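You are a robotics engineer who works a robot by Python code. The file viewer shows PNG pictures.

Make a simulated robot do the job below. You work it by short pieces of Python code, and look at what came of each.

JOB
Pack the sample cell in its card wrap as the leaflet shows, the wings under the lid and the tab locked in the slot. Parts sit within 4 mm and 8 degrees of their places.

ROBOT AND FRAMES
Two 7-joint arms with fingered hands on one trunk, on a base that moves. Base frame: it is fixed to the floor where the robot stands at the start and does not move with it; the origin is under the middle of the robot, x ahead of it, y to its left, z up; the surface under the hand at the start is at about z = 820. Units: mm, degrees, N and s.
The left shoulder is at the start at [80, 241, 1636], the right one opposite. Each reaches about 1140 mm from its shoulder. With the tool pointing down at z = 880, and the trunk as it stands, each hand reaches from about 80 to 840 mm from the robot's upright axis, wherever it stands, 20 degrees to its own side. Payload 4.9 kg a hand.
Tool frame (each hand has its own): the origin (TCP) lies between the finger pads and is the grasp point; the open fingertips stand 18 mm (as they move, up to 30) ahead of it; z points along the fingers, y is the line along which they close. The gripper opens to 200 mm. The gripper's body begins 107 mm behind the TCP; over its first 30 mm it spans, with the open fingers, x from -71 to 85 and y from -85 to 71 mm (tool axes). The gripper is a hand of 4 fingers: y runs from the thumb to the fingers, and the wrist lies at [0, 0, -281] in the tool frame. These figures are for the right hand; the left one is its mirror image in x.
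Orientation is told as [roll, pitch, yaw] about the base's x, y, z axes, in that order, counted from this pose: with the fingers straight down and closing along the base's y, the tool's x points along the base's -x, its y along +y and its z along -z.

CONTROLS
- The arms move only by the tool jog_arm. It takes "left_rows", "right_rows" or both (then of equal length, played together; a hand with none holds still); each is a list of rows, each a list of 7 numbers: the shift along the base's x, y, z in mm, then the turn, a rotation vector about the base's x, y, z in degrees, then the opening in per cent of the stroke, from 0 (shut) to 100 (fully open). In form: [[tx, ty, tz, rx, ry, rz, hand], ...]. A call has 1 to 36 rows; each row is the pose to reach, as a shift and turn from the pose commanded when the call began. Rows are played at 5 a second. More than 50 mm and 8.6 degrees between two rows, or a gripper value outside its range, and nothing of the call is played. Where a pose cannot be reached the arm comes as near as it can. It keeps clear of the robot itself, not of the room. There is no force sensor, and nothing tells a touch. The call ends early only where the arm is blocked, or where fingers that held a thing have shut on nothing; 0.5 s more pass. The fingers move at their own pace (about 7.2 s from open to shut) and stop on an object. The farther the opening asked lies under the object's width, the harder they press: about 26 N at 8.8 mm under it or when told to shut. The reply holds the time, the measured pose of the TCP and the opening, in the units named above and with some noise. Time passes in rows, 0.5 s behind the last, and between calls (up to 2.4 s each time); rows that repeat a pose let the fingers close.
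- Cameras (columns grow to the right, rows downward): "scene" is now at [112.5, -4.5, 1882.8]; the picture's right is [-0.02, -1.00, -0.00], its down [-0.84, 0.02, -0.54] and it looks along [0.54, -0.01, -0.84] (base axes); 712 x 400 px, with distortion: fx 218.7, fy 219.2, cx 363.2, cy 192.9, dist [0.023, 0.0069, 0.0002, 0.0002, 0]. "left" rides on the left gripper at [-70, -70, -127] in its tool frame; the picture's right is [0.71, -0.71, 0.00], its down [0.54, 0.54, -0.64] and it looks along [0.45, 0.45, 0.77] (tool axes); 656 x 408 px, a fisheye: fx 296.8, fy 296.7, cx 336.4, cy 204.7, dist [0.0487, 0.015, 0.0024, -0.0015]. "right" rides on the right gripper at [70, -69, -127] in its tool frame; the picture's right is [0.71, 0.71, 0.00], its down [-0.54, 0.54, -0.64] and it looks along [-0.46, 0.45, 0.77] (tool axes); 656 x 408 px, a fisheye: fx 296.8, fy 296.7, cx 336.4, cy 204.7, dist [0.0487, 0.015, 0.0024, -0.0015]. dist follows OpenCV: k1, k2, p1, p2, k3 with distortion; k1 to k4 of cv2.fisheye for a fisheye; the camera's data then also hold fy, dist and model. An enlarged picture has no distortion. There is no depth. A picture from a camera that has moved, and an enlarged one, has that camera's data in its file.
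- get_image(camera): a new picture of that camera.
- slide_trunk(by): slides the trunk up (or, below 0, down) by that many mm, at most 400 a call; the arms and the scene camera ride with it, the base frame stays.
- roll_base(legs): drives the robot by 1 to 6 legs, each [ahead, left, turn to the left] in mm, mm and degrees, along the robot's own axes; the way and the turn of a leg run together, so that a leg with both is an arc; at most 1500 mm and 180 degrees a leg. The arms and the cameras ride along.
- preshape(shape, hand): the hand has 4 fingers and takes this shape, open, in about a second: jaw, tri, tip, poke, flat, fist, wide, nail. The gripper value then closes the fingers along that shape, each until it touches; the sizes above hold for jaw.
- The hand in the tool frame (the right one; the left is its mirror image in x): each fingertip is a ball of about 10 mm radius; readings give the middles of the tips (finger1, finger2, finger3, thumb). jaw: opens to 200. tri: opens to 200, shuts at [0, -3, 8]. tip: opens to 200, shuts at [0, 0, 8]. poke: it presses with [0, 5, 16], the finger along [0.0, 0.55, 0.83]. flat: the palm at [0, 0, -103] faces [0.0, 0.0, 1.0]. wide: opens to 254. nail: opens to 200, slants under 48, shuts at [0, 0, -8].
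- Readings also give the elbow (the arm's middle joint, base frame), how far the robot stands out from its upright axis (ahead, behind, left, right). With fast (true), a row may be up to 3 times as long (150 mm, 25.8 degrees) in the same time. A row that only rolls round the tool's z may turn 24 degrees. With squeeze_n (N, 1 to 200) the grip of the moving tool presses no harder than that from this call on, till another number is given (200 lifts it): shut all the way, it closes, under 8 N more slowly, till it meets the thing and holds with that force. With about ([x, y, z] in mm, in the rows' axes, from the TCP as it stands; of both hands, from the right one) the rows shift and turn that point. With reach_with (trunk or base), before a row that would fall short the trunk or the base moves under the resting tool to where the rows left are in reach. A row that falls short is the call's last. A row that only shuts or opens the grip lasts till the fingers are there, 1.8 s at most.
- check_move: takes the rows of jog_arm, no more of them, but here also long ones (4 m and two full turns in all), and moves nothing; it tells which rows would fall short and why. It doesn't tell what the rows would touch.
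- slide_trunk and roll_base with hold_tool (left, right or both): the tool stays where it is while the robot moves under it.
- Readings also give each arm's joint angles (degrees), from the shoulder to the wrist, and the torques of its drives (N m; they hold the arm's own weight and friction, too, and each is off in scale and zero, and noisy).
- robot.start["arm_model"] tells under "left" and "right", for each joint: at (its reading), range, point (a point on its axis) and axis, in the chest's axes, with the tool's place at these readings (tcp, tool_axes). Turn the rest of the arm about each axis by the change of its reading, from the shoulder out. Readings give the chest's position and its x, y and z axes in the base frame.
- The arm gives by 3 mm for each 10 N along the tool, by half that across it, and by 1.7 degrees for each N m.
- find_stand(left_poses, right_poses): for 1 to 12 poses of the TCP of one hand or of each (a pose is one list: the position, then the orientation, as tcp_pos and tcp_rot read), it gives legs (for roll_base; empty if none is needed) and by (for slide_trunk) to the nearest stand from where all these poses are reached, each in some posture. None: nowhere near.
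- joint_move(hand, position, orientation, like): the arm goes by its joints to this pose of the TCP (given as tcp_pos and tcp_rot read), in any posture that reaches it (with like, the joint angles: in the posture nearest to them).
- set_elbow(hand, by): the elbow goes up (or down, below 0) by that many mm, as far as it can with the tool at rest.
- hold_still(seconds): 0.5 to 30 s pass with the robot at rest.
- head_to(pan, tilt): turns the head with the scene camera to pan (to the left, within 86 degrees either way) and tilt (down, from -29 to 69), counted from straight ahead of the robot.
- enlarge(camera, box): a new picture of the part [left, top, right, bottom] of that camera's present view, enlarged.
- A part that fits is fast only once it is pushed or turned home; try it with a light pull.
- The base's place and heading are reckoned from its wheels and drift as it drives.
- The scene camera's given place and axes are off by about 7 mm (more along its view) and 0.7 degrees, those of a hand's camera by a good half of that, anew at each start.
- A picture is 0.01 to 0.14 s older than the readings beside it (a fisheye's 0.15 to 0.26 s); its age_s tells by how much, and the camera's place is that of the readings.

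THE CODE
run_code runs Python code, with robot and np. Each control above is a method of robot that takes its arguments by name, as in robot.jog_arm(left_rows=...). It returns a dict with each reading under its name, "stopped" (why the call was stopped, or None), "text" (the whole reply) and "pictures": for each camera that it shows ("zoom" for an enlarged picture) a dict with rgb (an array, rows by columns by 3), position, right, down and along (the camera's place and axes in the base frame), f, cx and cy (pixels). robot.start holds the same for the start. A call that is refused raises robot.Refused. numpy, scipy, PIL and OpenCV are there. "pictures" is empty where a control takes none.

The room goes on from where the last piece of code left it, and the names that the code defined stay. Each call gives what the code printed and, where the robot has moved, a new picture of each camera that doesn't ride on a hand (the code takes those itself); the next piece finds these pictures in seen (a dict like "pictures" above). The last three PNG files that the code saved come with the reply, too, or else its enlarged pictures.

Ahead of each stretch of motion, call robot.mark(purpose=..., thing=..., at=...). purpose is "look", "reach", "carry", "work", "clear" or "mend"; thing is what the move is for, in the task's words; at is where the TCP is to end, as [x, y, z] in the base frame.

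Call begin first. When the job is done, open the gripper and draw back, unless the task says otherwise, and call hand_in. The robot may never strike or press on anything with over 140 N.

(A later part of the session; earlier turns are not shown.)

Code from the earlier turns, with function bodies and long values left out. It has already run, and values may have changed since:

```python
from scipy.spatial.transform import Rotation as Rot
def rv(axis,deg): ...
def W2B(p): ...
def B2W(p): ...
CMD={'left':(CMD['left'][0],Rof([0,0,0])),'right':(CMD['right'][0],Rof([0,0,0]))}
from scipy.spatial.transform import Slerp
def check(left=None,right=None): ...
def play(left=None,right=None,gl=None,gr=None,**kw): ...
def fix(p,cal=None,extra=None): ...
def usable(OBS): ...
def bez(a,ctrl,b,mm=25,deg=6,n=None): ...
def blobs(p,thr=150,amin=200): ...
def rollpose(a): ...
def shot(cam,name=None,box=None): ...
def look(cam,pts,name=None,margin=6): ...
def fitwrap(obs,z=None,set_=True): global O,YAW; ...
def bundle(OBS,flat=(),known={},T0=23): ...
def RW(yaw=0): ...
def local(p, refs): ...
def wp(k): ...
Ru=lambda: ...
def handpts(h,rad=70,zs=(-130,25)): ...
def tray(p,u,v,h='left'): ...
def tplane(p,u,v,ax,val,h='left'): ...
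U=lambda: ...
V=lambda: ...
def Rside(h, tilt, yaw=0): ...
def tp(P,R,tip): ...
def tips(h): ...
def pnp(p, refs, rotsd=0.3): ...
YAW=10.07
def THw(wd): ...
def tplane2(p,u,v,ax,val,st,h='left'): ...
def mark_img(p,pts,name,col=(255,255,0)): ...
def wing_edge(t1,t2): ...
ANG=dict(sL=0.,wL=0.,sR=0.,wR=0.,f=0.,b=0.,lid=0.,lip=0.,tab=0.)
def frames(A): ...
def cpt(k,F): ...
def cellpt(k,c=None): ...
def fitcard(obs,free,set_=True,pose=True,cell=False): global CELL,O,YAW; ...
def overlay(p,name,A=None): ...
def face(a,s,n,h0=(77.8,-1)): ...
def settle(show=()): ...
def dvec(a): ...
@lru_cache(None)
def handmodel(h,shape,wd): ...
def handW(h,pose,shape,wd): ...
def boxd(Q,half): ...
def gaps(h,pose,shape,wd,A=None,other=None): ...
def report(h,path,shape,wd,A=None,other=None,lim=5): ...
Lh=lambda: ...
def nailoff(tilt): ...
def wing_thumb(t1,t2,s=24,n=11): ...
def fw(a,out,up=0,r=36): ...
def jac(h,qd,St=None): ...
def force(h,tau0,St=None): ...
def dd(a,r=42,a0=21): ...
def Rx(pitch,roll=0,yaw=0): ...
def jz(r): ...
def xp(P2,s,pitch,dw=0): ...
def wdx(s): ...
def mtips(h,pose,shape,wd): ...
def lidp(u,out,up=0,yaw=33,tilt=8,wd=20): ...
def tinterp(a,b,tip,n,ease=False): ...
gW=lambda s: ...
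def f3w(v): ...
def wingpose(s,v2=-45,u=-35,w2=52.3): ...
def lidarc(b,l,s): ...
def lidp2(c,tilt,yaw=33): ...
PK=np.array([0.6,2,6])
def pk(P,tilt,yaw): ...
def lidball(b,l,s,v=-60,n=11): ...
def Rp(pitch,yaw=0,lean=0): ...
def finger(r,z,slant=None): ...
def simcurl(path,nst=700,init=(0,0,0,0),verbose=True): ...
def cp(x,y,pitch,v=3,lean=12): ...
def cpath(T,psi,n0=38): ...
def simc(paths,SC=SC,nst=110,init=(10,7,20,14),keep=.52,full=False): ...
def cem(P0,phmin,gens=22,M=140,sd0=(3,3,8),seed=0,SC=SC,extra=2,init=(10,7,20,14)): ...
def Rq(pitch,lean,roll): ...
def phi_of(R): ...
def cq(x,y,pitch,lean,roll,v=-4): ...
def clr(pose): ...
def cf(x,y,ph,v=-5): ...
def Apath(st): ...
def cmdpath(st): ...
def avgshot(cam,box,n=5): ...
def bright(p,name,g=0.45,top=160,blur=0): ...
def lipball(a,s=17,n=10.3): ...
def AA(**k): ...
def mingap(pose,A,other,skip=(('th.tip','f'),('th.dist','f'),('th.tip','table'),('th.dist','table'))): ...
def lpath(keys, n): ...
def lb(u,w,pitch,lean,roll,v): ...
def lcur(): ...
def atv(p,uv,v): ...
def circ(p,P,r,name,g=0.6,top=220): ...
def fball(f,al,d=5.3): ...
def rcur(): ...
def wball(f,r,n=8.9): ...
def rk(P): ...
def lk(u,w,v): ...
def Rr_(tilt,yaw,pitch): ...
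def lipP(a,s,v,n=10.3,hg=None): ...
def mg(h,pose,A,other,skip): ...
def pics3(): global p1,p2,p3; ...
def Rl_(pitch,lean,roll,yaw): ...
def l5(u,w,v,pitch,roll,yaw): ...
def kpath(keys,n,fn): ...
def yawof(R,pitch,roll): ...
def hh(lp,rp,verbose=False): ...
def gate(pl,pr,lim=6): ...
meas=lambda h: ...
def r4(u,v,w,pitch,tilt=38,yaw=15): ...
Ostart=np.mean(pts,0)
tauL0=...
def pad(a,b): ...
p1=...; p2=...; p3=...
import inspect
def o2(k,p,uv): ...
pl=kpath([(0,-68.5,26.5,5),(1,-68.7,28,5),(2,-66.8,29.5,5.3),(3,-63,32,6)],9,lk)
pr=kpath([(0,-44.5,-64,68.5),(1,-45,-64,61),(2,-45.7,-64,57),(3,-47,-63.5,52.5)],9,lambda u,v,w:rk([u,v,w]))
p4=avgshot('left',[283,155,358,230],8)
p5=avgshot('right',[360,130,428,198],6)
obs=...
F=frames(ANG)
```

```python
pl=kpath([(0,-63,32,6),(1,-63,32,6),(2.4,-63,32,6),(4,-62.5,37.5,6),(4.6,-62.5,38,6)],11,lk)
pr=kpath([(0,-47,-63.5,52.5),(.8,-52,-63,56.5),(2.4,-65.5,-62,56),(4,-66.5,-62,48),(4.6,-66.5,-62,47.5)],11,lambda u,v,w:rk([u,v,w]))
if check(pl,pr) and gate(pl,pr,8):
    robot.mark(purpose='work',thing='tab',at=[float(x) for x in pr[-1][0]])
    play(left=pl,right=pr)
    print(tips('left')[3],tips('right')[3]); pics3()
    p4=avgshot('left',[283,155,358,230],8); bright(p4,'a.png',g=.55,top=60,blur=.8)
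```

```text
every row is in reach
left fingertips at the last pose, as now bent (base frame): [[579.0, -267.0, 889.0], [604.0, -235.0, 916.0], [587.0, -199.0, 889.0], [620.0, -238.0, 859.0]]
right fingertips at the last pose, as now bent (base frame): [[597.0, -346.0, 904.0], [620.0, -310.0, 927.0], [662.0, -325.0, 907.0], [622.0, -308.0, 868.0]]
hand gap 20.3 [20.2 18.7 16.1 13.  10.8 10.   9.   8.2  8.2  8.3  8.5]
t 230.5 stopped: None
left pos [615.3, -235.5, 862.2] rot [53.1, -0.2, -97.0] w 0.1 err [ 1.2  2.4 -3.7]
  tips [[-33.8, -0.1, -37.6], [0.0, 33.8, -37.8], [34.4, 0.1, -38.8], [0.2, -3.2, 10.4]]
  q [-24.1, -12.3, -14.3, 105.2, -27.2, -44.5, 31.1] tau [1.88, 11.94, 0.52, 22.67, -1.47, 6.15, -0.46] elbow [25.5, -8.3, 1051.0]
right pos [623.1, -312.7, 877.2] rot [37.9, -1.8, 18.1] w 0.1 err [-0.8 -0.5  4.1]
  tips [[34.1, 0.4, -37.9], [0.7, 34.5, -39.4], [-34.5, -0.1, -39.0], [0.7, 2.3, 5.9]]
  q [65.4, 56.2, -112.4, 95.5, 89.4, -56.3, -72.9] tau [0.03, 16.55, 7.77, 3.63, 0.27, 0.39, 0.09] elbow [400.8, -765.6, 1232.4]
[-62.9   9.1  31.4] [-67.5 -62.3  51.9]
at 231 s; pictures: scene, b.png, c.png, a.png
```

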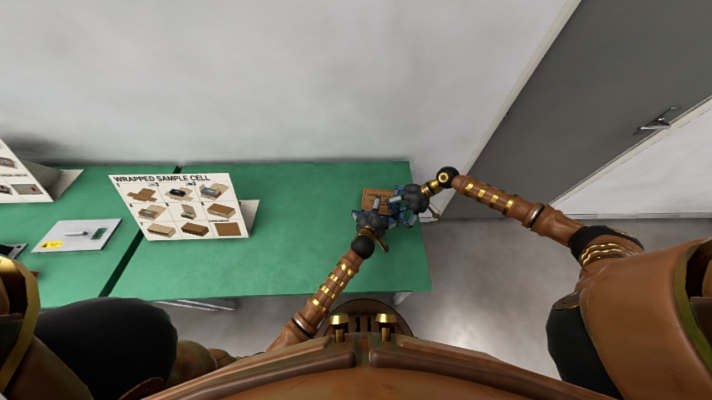

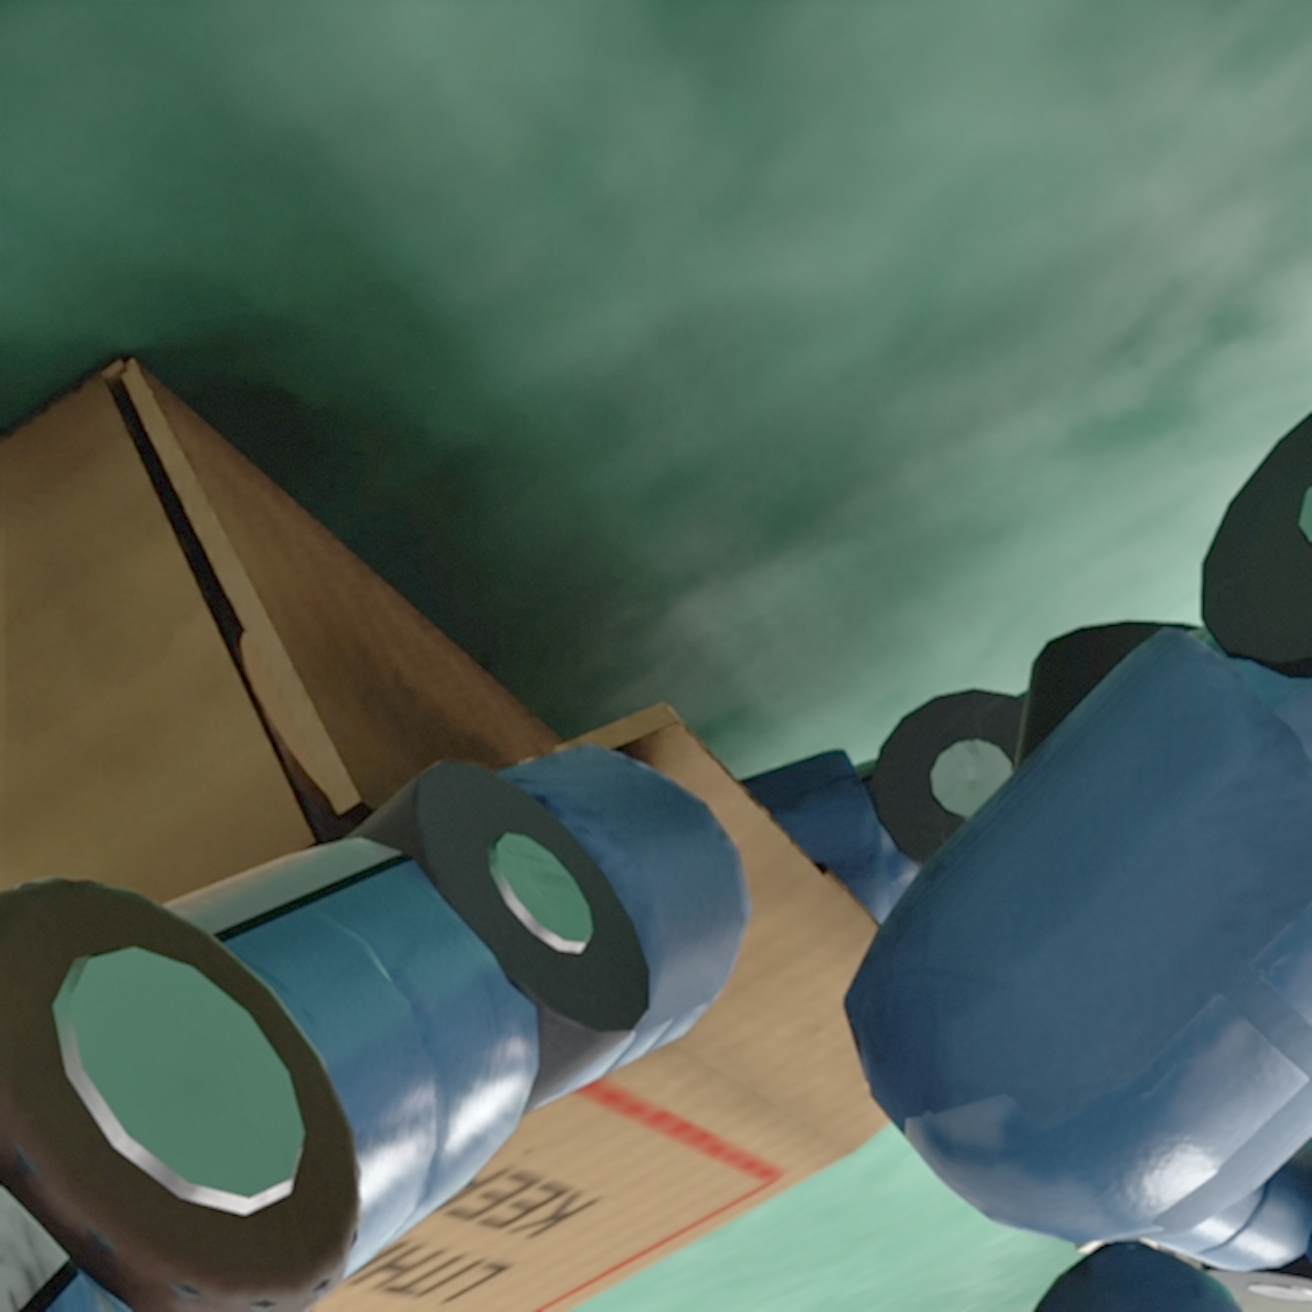

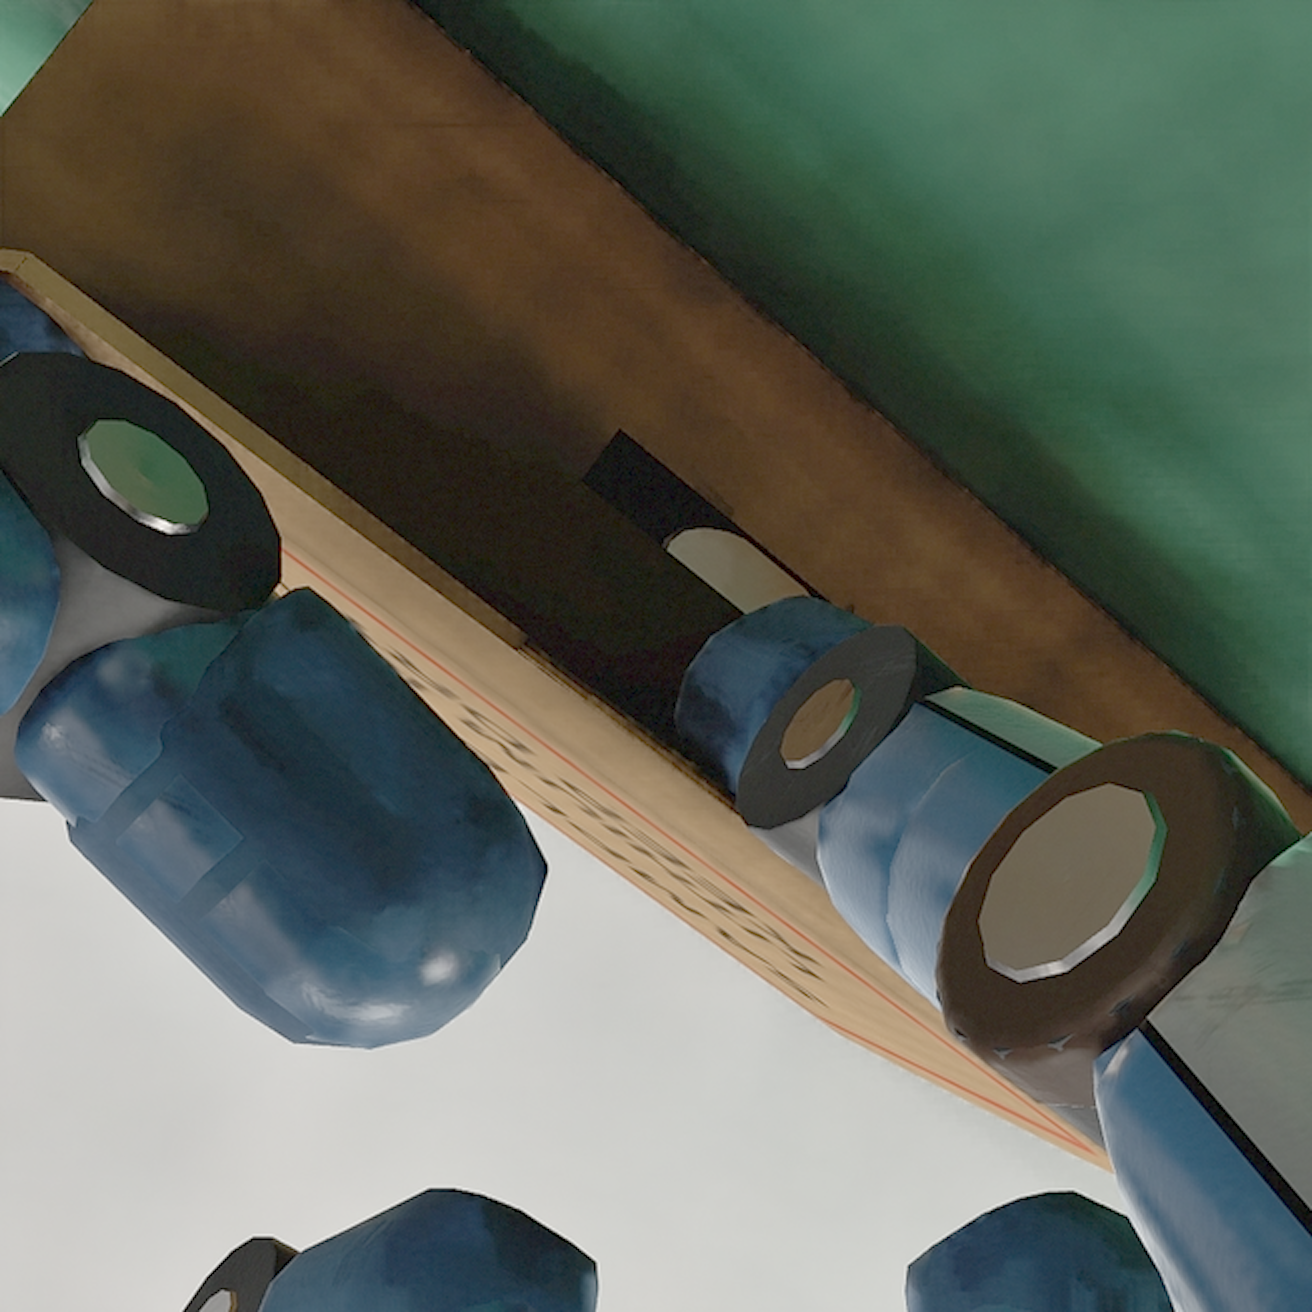

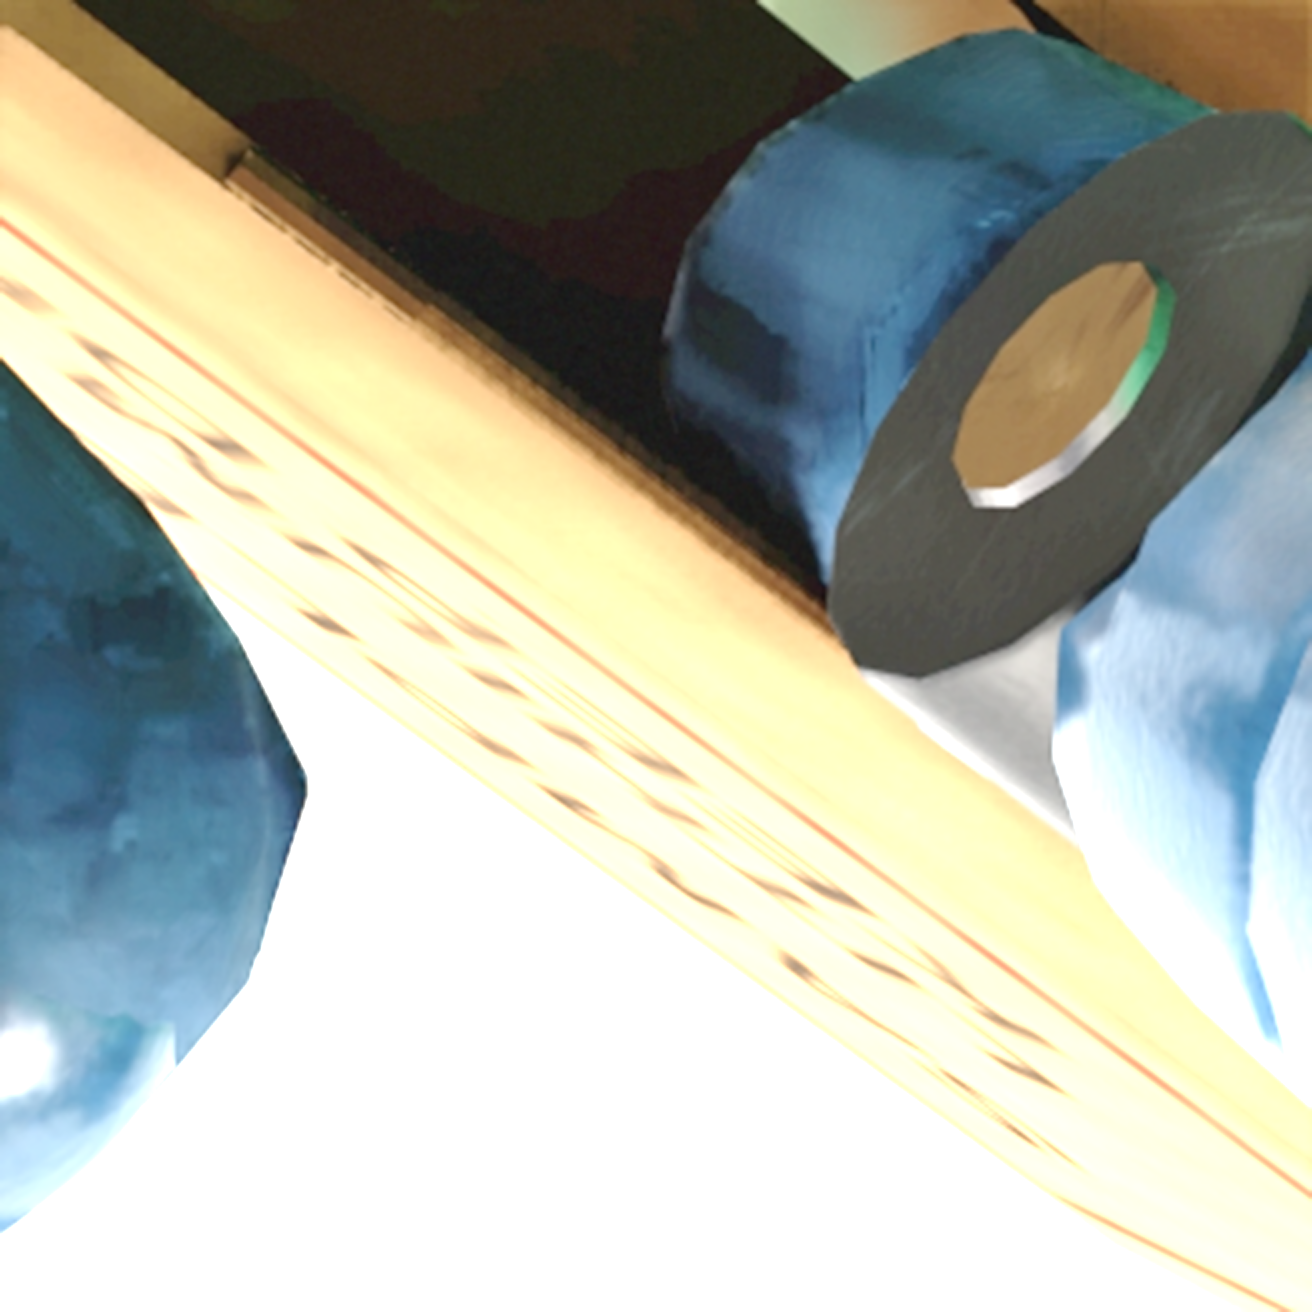

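```python
print(force('left',tauL0))
pl=kpath([(0,-62.5,38,6),(1,-62.5,39,6),(2,-62.5,32,8),(3,-62.5,29.5,20),(4,-62.5,29.5,33),(4.5,-62.5,29.5,36)],11,lk)
pr=kpath([(0,-66.5,-62,47.5),(1,-66.5,-62,52.5),(2,-66.5,-62,53.5),(3,-66.5,-61,53),(4.5,-67,-60,52)],11,lambda u,v,w:rk([u,v,w]))
if check(pl,pr) and gate(pl,pr,7):
    robot.mark(purpose='work',thing='tab',at=[float(x) for x in pl[-1][0]])
    play(left=pl,right=pr)
    print(tips('left')[3],tips('right')[3]); pics3()
```

```text
(array([ 3. , -3.5, 13.3]), array([ 0.7, -2. ,  0.2, -0.2,  0.1,  0.9,  0. ]))
every row is in reach
left fingertips at the last pose, as now bent (base frame): [[577.0, -237.0, 881.0], [602.0, -205.0, 907.0], [586.0, -169.0, 880.0], [619.0, -208.0, 849.0]]
right fingertips at the last pose, as now bent (base frame): [[596.0, -344.0, 908.0], [620.0, -308.0, 931.0], [661.0, -323.0, 911.0], [621.0, -305.0, 876.0]]
hand gap 8.5 [ 8.2  8.1  8.1  8.5  9.8 12.5 16.8 21.7 26.6 31.  33.8]
t 233.2 stopped: None
left pos [612.8, -211.0, 858.1] rot [53.4, -0.5, -97.3] w 0.1 err [ 0.3 -3.   0.7]
  tips [[-33.8, -0.1, -37.6], [0.0, 33.8, -37.8], [34.4, 0.1, -38.8], [0.4, 0.5, 6.7]]
  q [-23.5, -14.1, -11.4, 106.1, -23.6, -41.7, 26.8] tau [5.1, 7.29, 5.41, 18.51, -2.04, 3.07, -0.48] elbow [12.8, -3.2, 1050.6]
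right pos [622.6, -309.6, 883.3] rot [38.1, -1.9, 18.1] w 0.1 err [-0.7  0.6  5.7]
  tips [[34.1, 0.4, -37.9], [0.7, 34.5, -39.4], [-34.5, -0.1, -39.0], [-0.2, -1.9, 8.5]]
  q [65.4, 56.2, -112.1, 96.0, 89.3, -56.4, -72.4] tau [0.87, 18.72, 7.94, 1.88, -0.46, -0.29, 0.12] elbow [400.8, -765.6, 1232.4]
[-64.8  34.   32.5] [-66.4 -60.6  53.4]
at 233 s; pictures: scene, a.png, b.png, c.png
```

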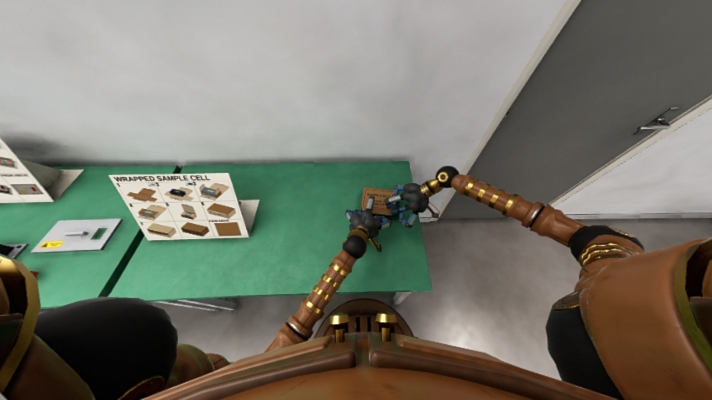

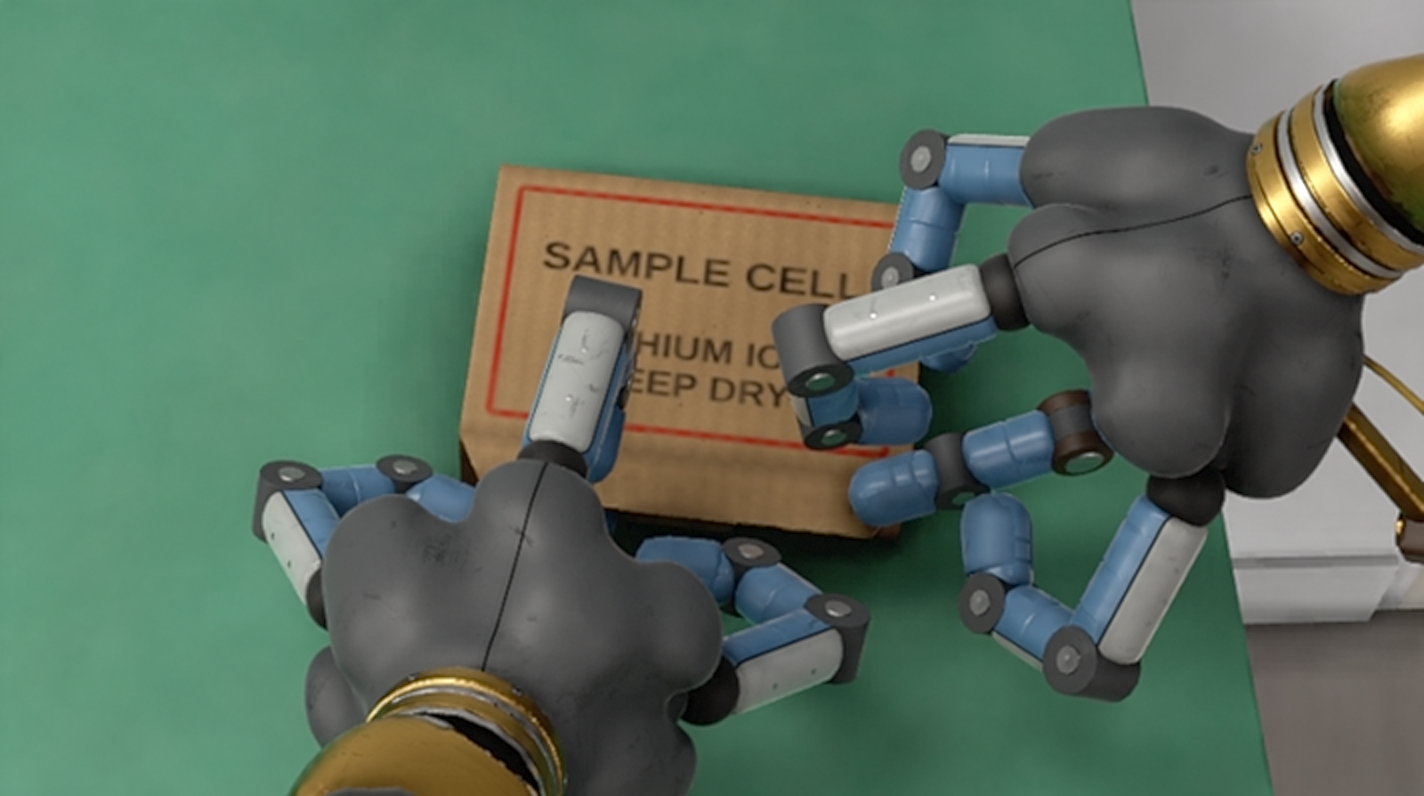

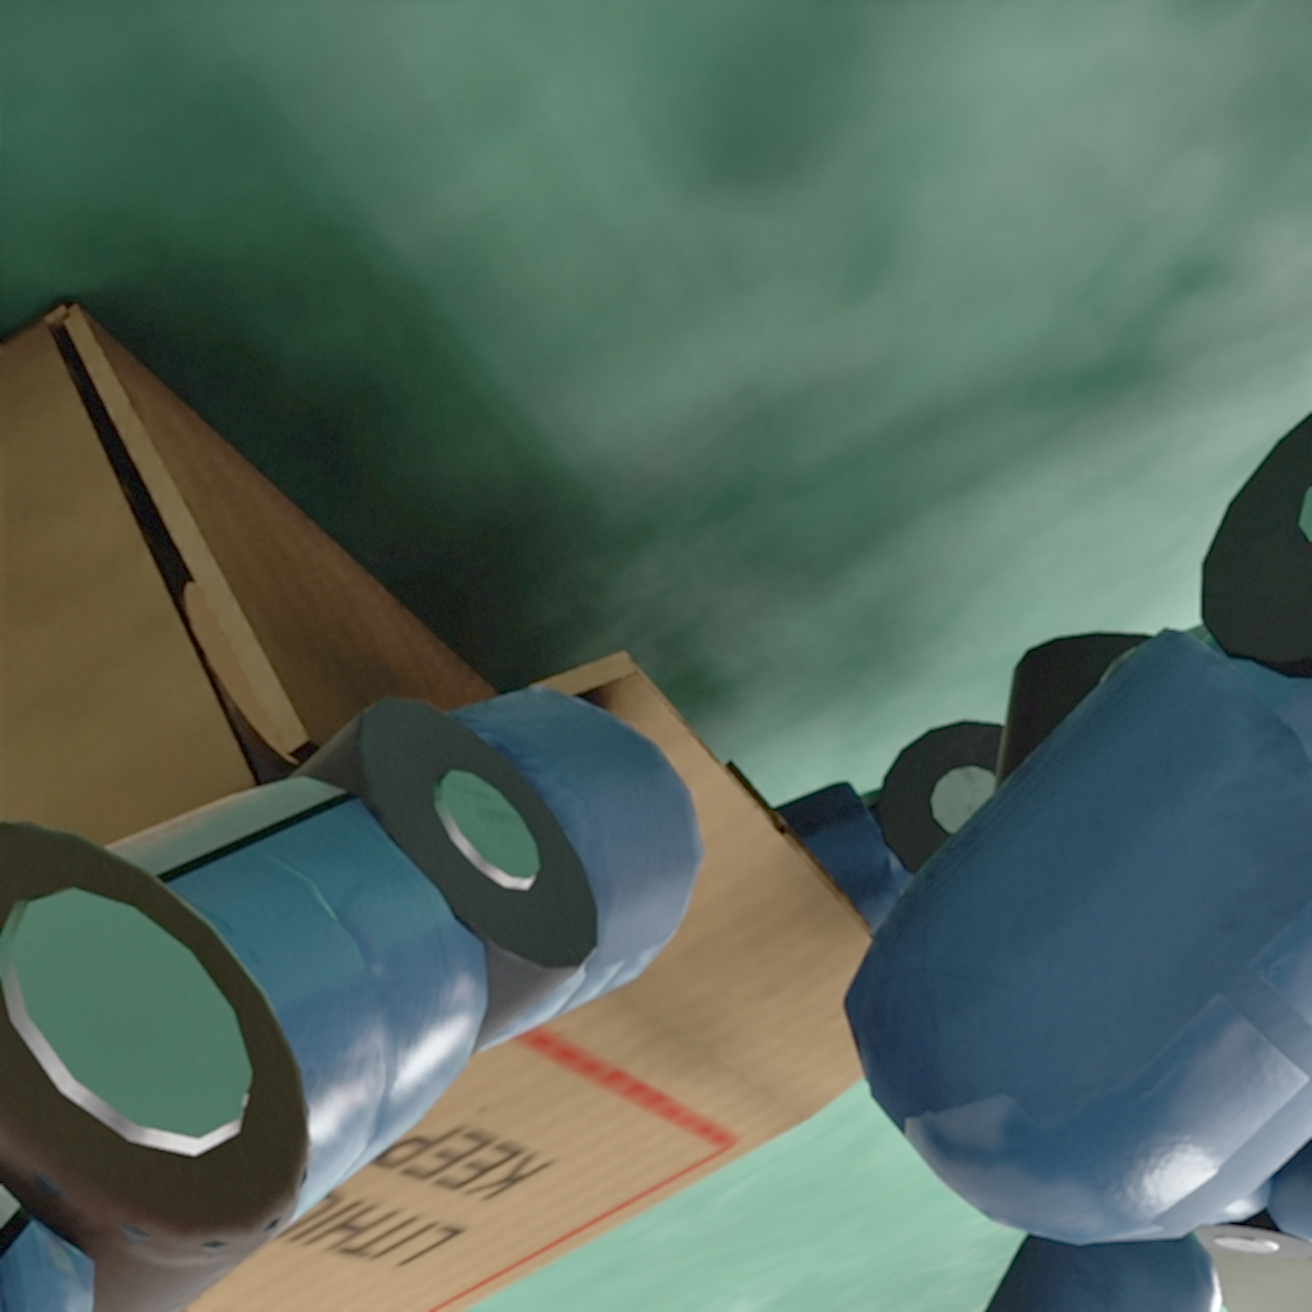

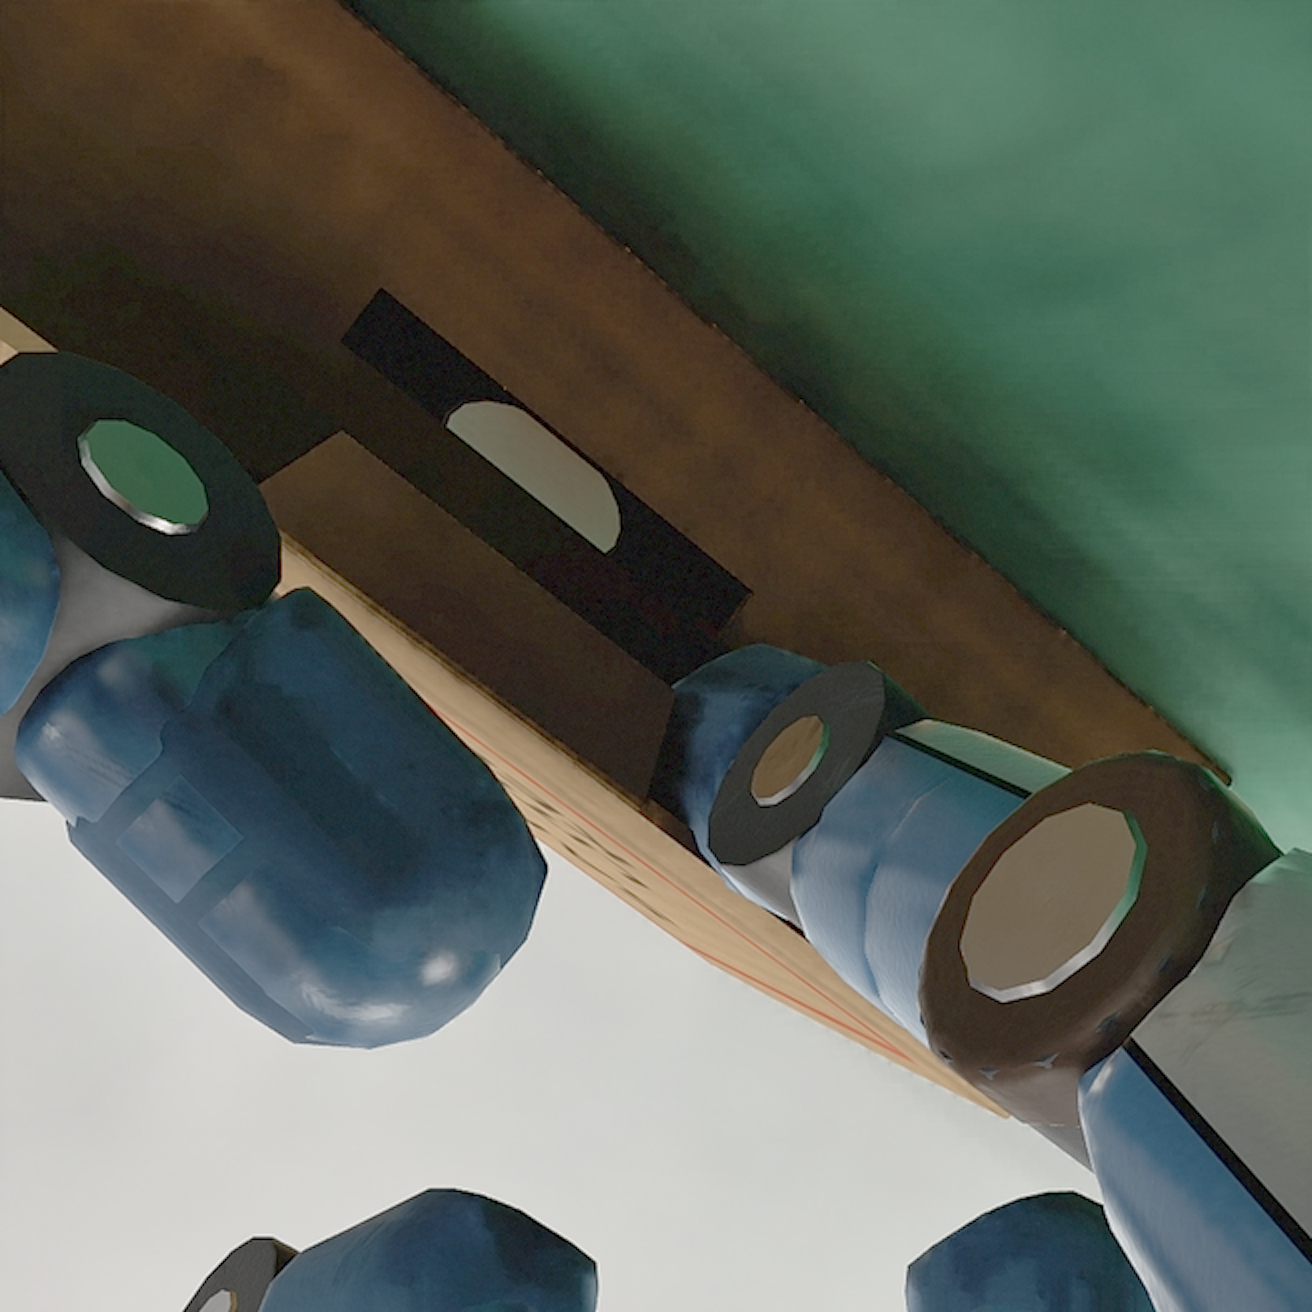

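```python
p5=avgshot('right',[330,148,390,208],6); bright(p5,'a.png',g=.5,top=200)
obs=[('slot2-',p3,(382,289)),('slot1-',p3,(340,339)),('slot3-',p3,(752,591)),('tabR-',p3,(343,430)),('tabL-',p3,(673,688)),('tabL0-',p3,(645,800)),('bFL-',p3,(1232,783)),
('bFR.',p2,(68,313)),('fR.',p2,(297,747)),('lipR.',p2,(631,661)),('tabR-',p2,(733,761)),('tabR0-',p2,(788,826)),
('lipR-',p1,(873,538)),('backL-',p1,(500,164)),('lidL-',p1,(459,433))]
ANG['tab']=85
fitcard(obs,['f','b','lid','lip','tab'],set_=False)
print(force('left',tauL0))
```

```text
pose d [ 0.7  1.6 -1.6] cell [ 3.6  0.2 -0.3] {'f': (86.6, 0.6), 'b': (86.0, 0.5), 'lid': (94.7, 0.9), 'lip': (1.5, 4.5), 'tab': (105.2, 4.4)} cam shifts {('left', 233.2): array([-1.6,  1.3, -3. ]), ('right', 233.2): array([ 1.4,  2. , -0.6]), ('scene', 233.2): array([ 0. , -0.5, -0. ])} worst bFL- 5.0
(array([1. , 4.8, 7.8]), array([ 0.1, -0.7,  0.2, -0.1,  0.1,  0.4, -0. ]))
at 233 s; pictures: a.png
```

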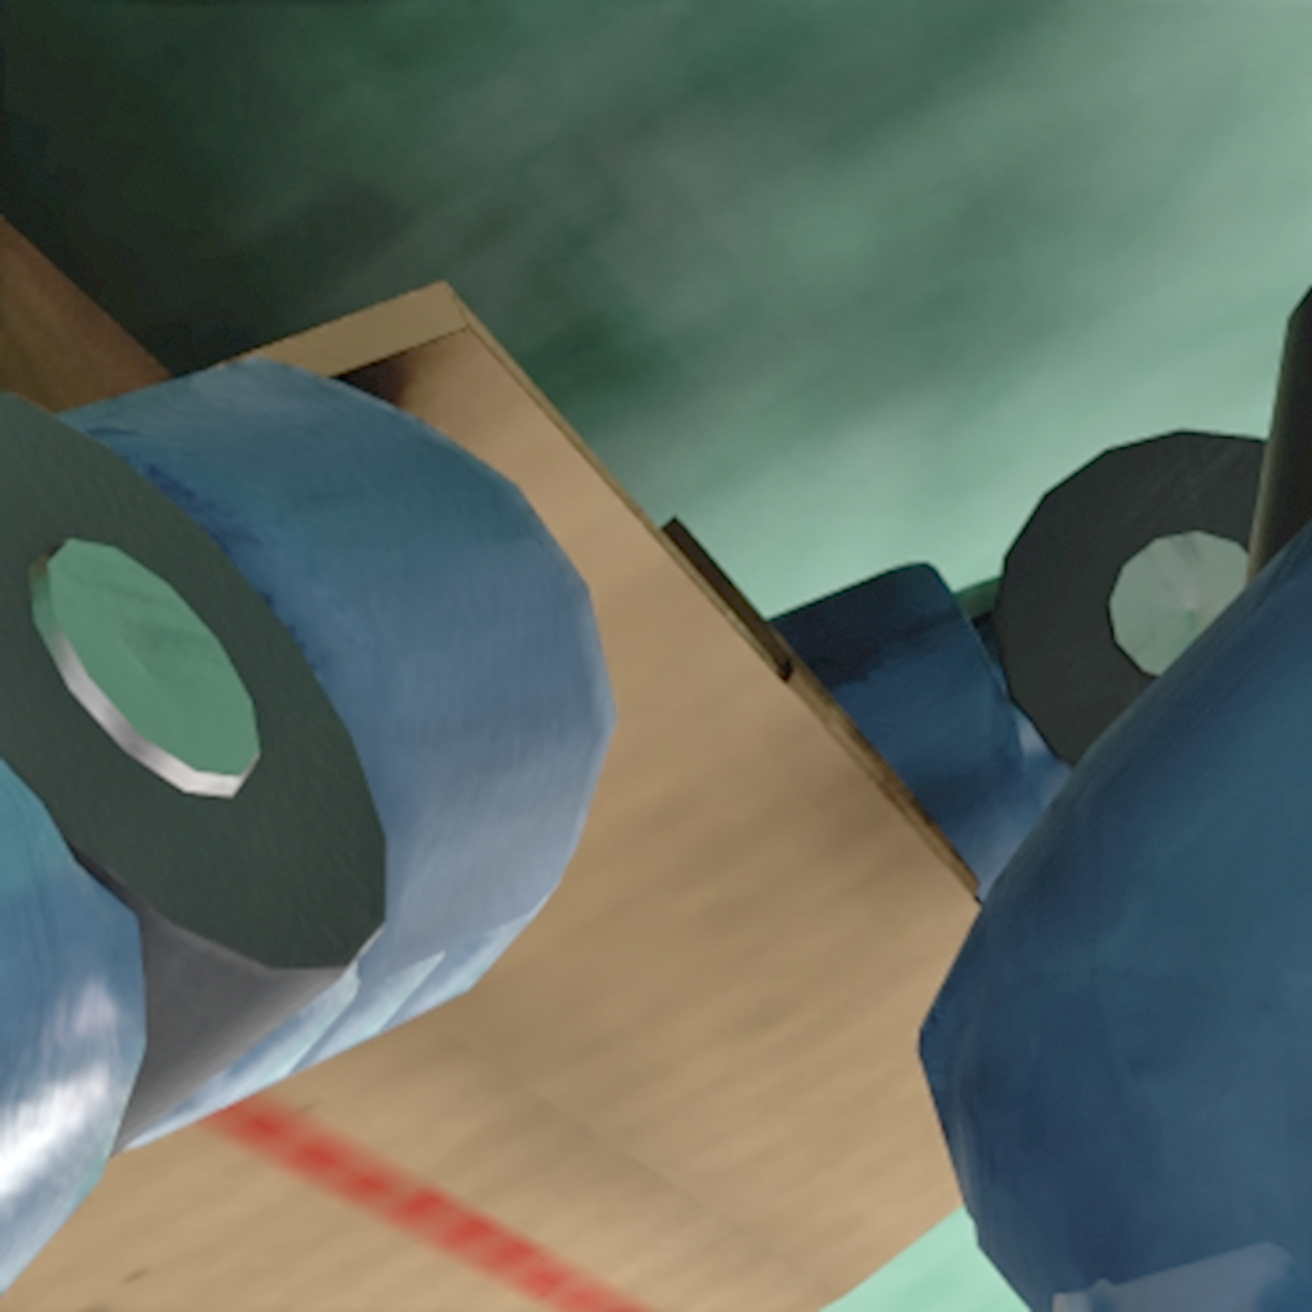

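```python
obs=[o for o in obs if o[0]!='bFL-' and not (o[1] is p2 and o[0].startswith('tab'))]+[('tabR-',p5,(675,517)),('tabR0-',p5,(797,655)),('lipR.',p5,(457,303))]
fitcard(obs,['f','b','lid','lip','tab'],set_=True)
O=W2B([1,0,0]); print(O,YAW,O[:2]-Ostart[:2])
F=frames(ANG)
for k in ['lidR.','lipR.','tabR.','fR.']: print(k,cpt(k,F))
print(tips('left')[3],tips('right')[3],lcur(),rcur())
print('cam',B2W(fix(p5)['position']),B2W(fix(p3)['position']))
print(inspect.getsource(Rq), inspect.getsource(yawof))
```

```text
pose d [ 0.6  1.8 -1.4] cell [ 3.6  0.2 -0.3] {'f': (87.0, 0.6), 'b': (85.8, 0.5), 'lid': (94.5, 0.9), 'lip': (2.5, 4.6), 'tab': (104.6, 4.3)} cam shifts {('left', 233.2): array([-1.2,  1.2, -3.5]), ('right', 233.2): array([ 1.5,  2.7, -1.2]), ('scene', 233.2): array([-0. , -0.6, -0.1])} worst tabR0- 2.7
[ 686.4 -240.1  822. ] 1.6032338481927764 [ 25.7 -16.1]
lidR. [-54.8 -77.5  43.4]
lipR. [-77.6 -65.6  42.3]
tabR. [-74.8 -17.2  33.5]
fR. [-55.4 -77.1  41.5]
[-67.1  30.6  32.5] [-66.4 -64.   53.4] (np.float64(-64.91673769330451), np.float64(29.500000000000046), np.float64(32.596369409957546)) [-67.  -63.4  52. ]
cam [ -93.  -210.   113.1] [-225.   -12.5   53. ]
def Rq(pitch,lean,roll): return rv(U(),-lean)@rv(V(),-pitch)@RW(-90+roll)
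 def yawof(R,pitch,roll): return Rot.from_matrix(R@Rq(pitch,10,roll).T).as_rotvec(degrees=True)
at 233 s; pictures: none, as the robot has not moved
```

```python
u0,w0,v0=lcur(); r0=rcur()
pl=kpath([(0,u0,w0,v0),(1,-63.5,25,37),(2,-62.5,19,38.5),(3,-62.3,17,38.5)],9,lk)
Ra=CMD['right'][1]; Rb=Rr_(38,14,12); sl_=Slerp([0,1],Rot.from_matrix([Ra,Rb]))
pr=kpath([(0,*r0,0),(1,-68.5,-62.5,50,.3),(2,-70,-61.5,46,.7),(3,-70.5,-61,42.5,1)],9,lambda u,v,w,t:tp([u,v,w],sl_(np.clip(t,0,1)).as_matrix(),PK))
report('left',pl,'poke',20,AA(lip=40,tab=98)); report('right',pr[-1:],'poke',20,AA(lip=40,tab=98))
if check(pl,pr) and gate(pl,pr,8):
    robot.mark(purpose='work',thing='lip',at=[float(x) for x in pr[-1][0]])
    play(left=pl,right=pr)
    print(tips('left')[3],tips('right')[3]); pics3()
```

```text
left th.dist-lip -11.0@2; th.tip-lip -10.0@0; th.tip-f -0.9@8; th.dist-f 4.9@7
right th.tip-lip -1.8@0; th.dist-lip -1.2@0; th.dist-f 2.3@0; th.dist-lid 2.7@0; th.tip-f 3.6@0
every row is in reach
left fingertips at the last pose, as now bent (base frame): [[580.0, -231.0, 868.0], [605.0, -199.0, 895.0], [588.0, -163.0, 868.0], [622.0, -202.0, 841.0]]
right fingertips at the last pose, as now bent (base frame): [[586.0, -341.0, 893.0], [606.0, -306.0, 921.0], [650.0, -323.0, 908.0], [618.0, -305.0, 863.0]]
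hand gap 34.7 [35.2 35.9 36.3 36.2 35.8 35.2 34.6 34.  33.6]
t 235.7 stopped: None
left pos [615.5, -200.4, 845.8] rot [53.3, -0.4, -97.1] w 0.1 err [0.5 1.6 0.9]
  tips [[-33.8, -0.1, -37.6], [0.0, 33.8, -37.8], [34.4, 0.1, -38.8], [0.1, -1.8, 8.5]]
  q [-23.2, -14.1, -10.5, 104.3, -23.0, -39.9, 26.3] tau [2.96, 5.36, 2.87, 14.96, -0.51, 2.25, -0.53] elbow [12.8, -3.2, 1050.6]
right pos [617.8, -308.8, 871.4] rot [35.4, -11.2, 15.9] w 0.1 err [-1.1 -0.9  3.1]
  tips [[34.1, 0.4, -37.9], [0.7, 34.5, -39.4], [-34.5, -0.1, -39.0], [-0.3, 0.8, 7.6]]
  q [71.0, 54.9, -117.1, 102.5, 76.3, -48.1, -67.9] tau [0.92, 15.64, 9.86, 3.87, -0.13, 0.85, 0.08] elbow [364.2, -782.5, 1226.6]
[-64.1  40.8  17.3] [-70.4 -61.5  43.8]
at 236 s; pictures: scene, a.png, b.png, c.png
```

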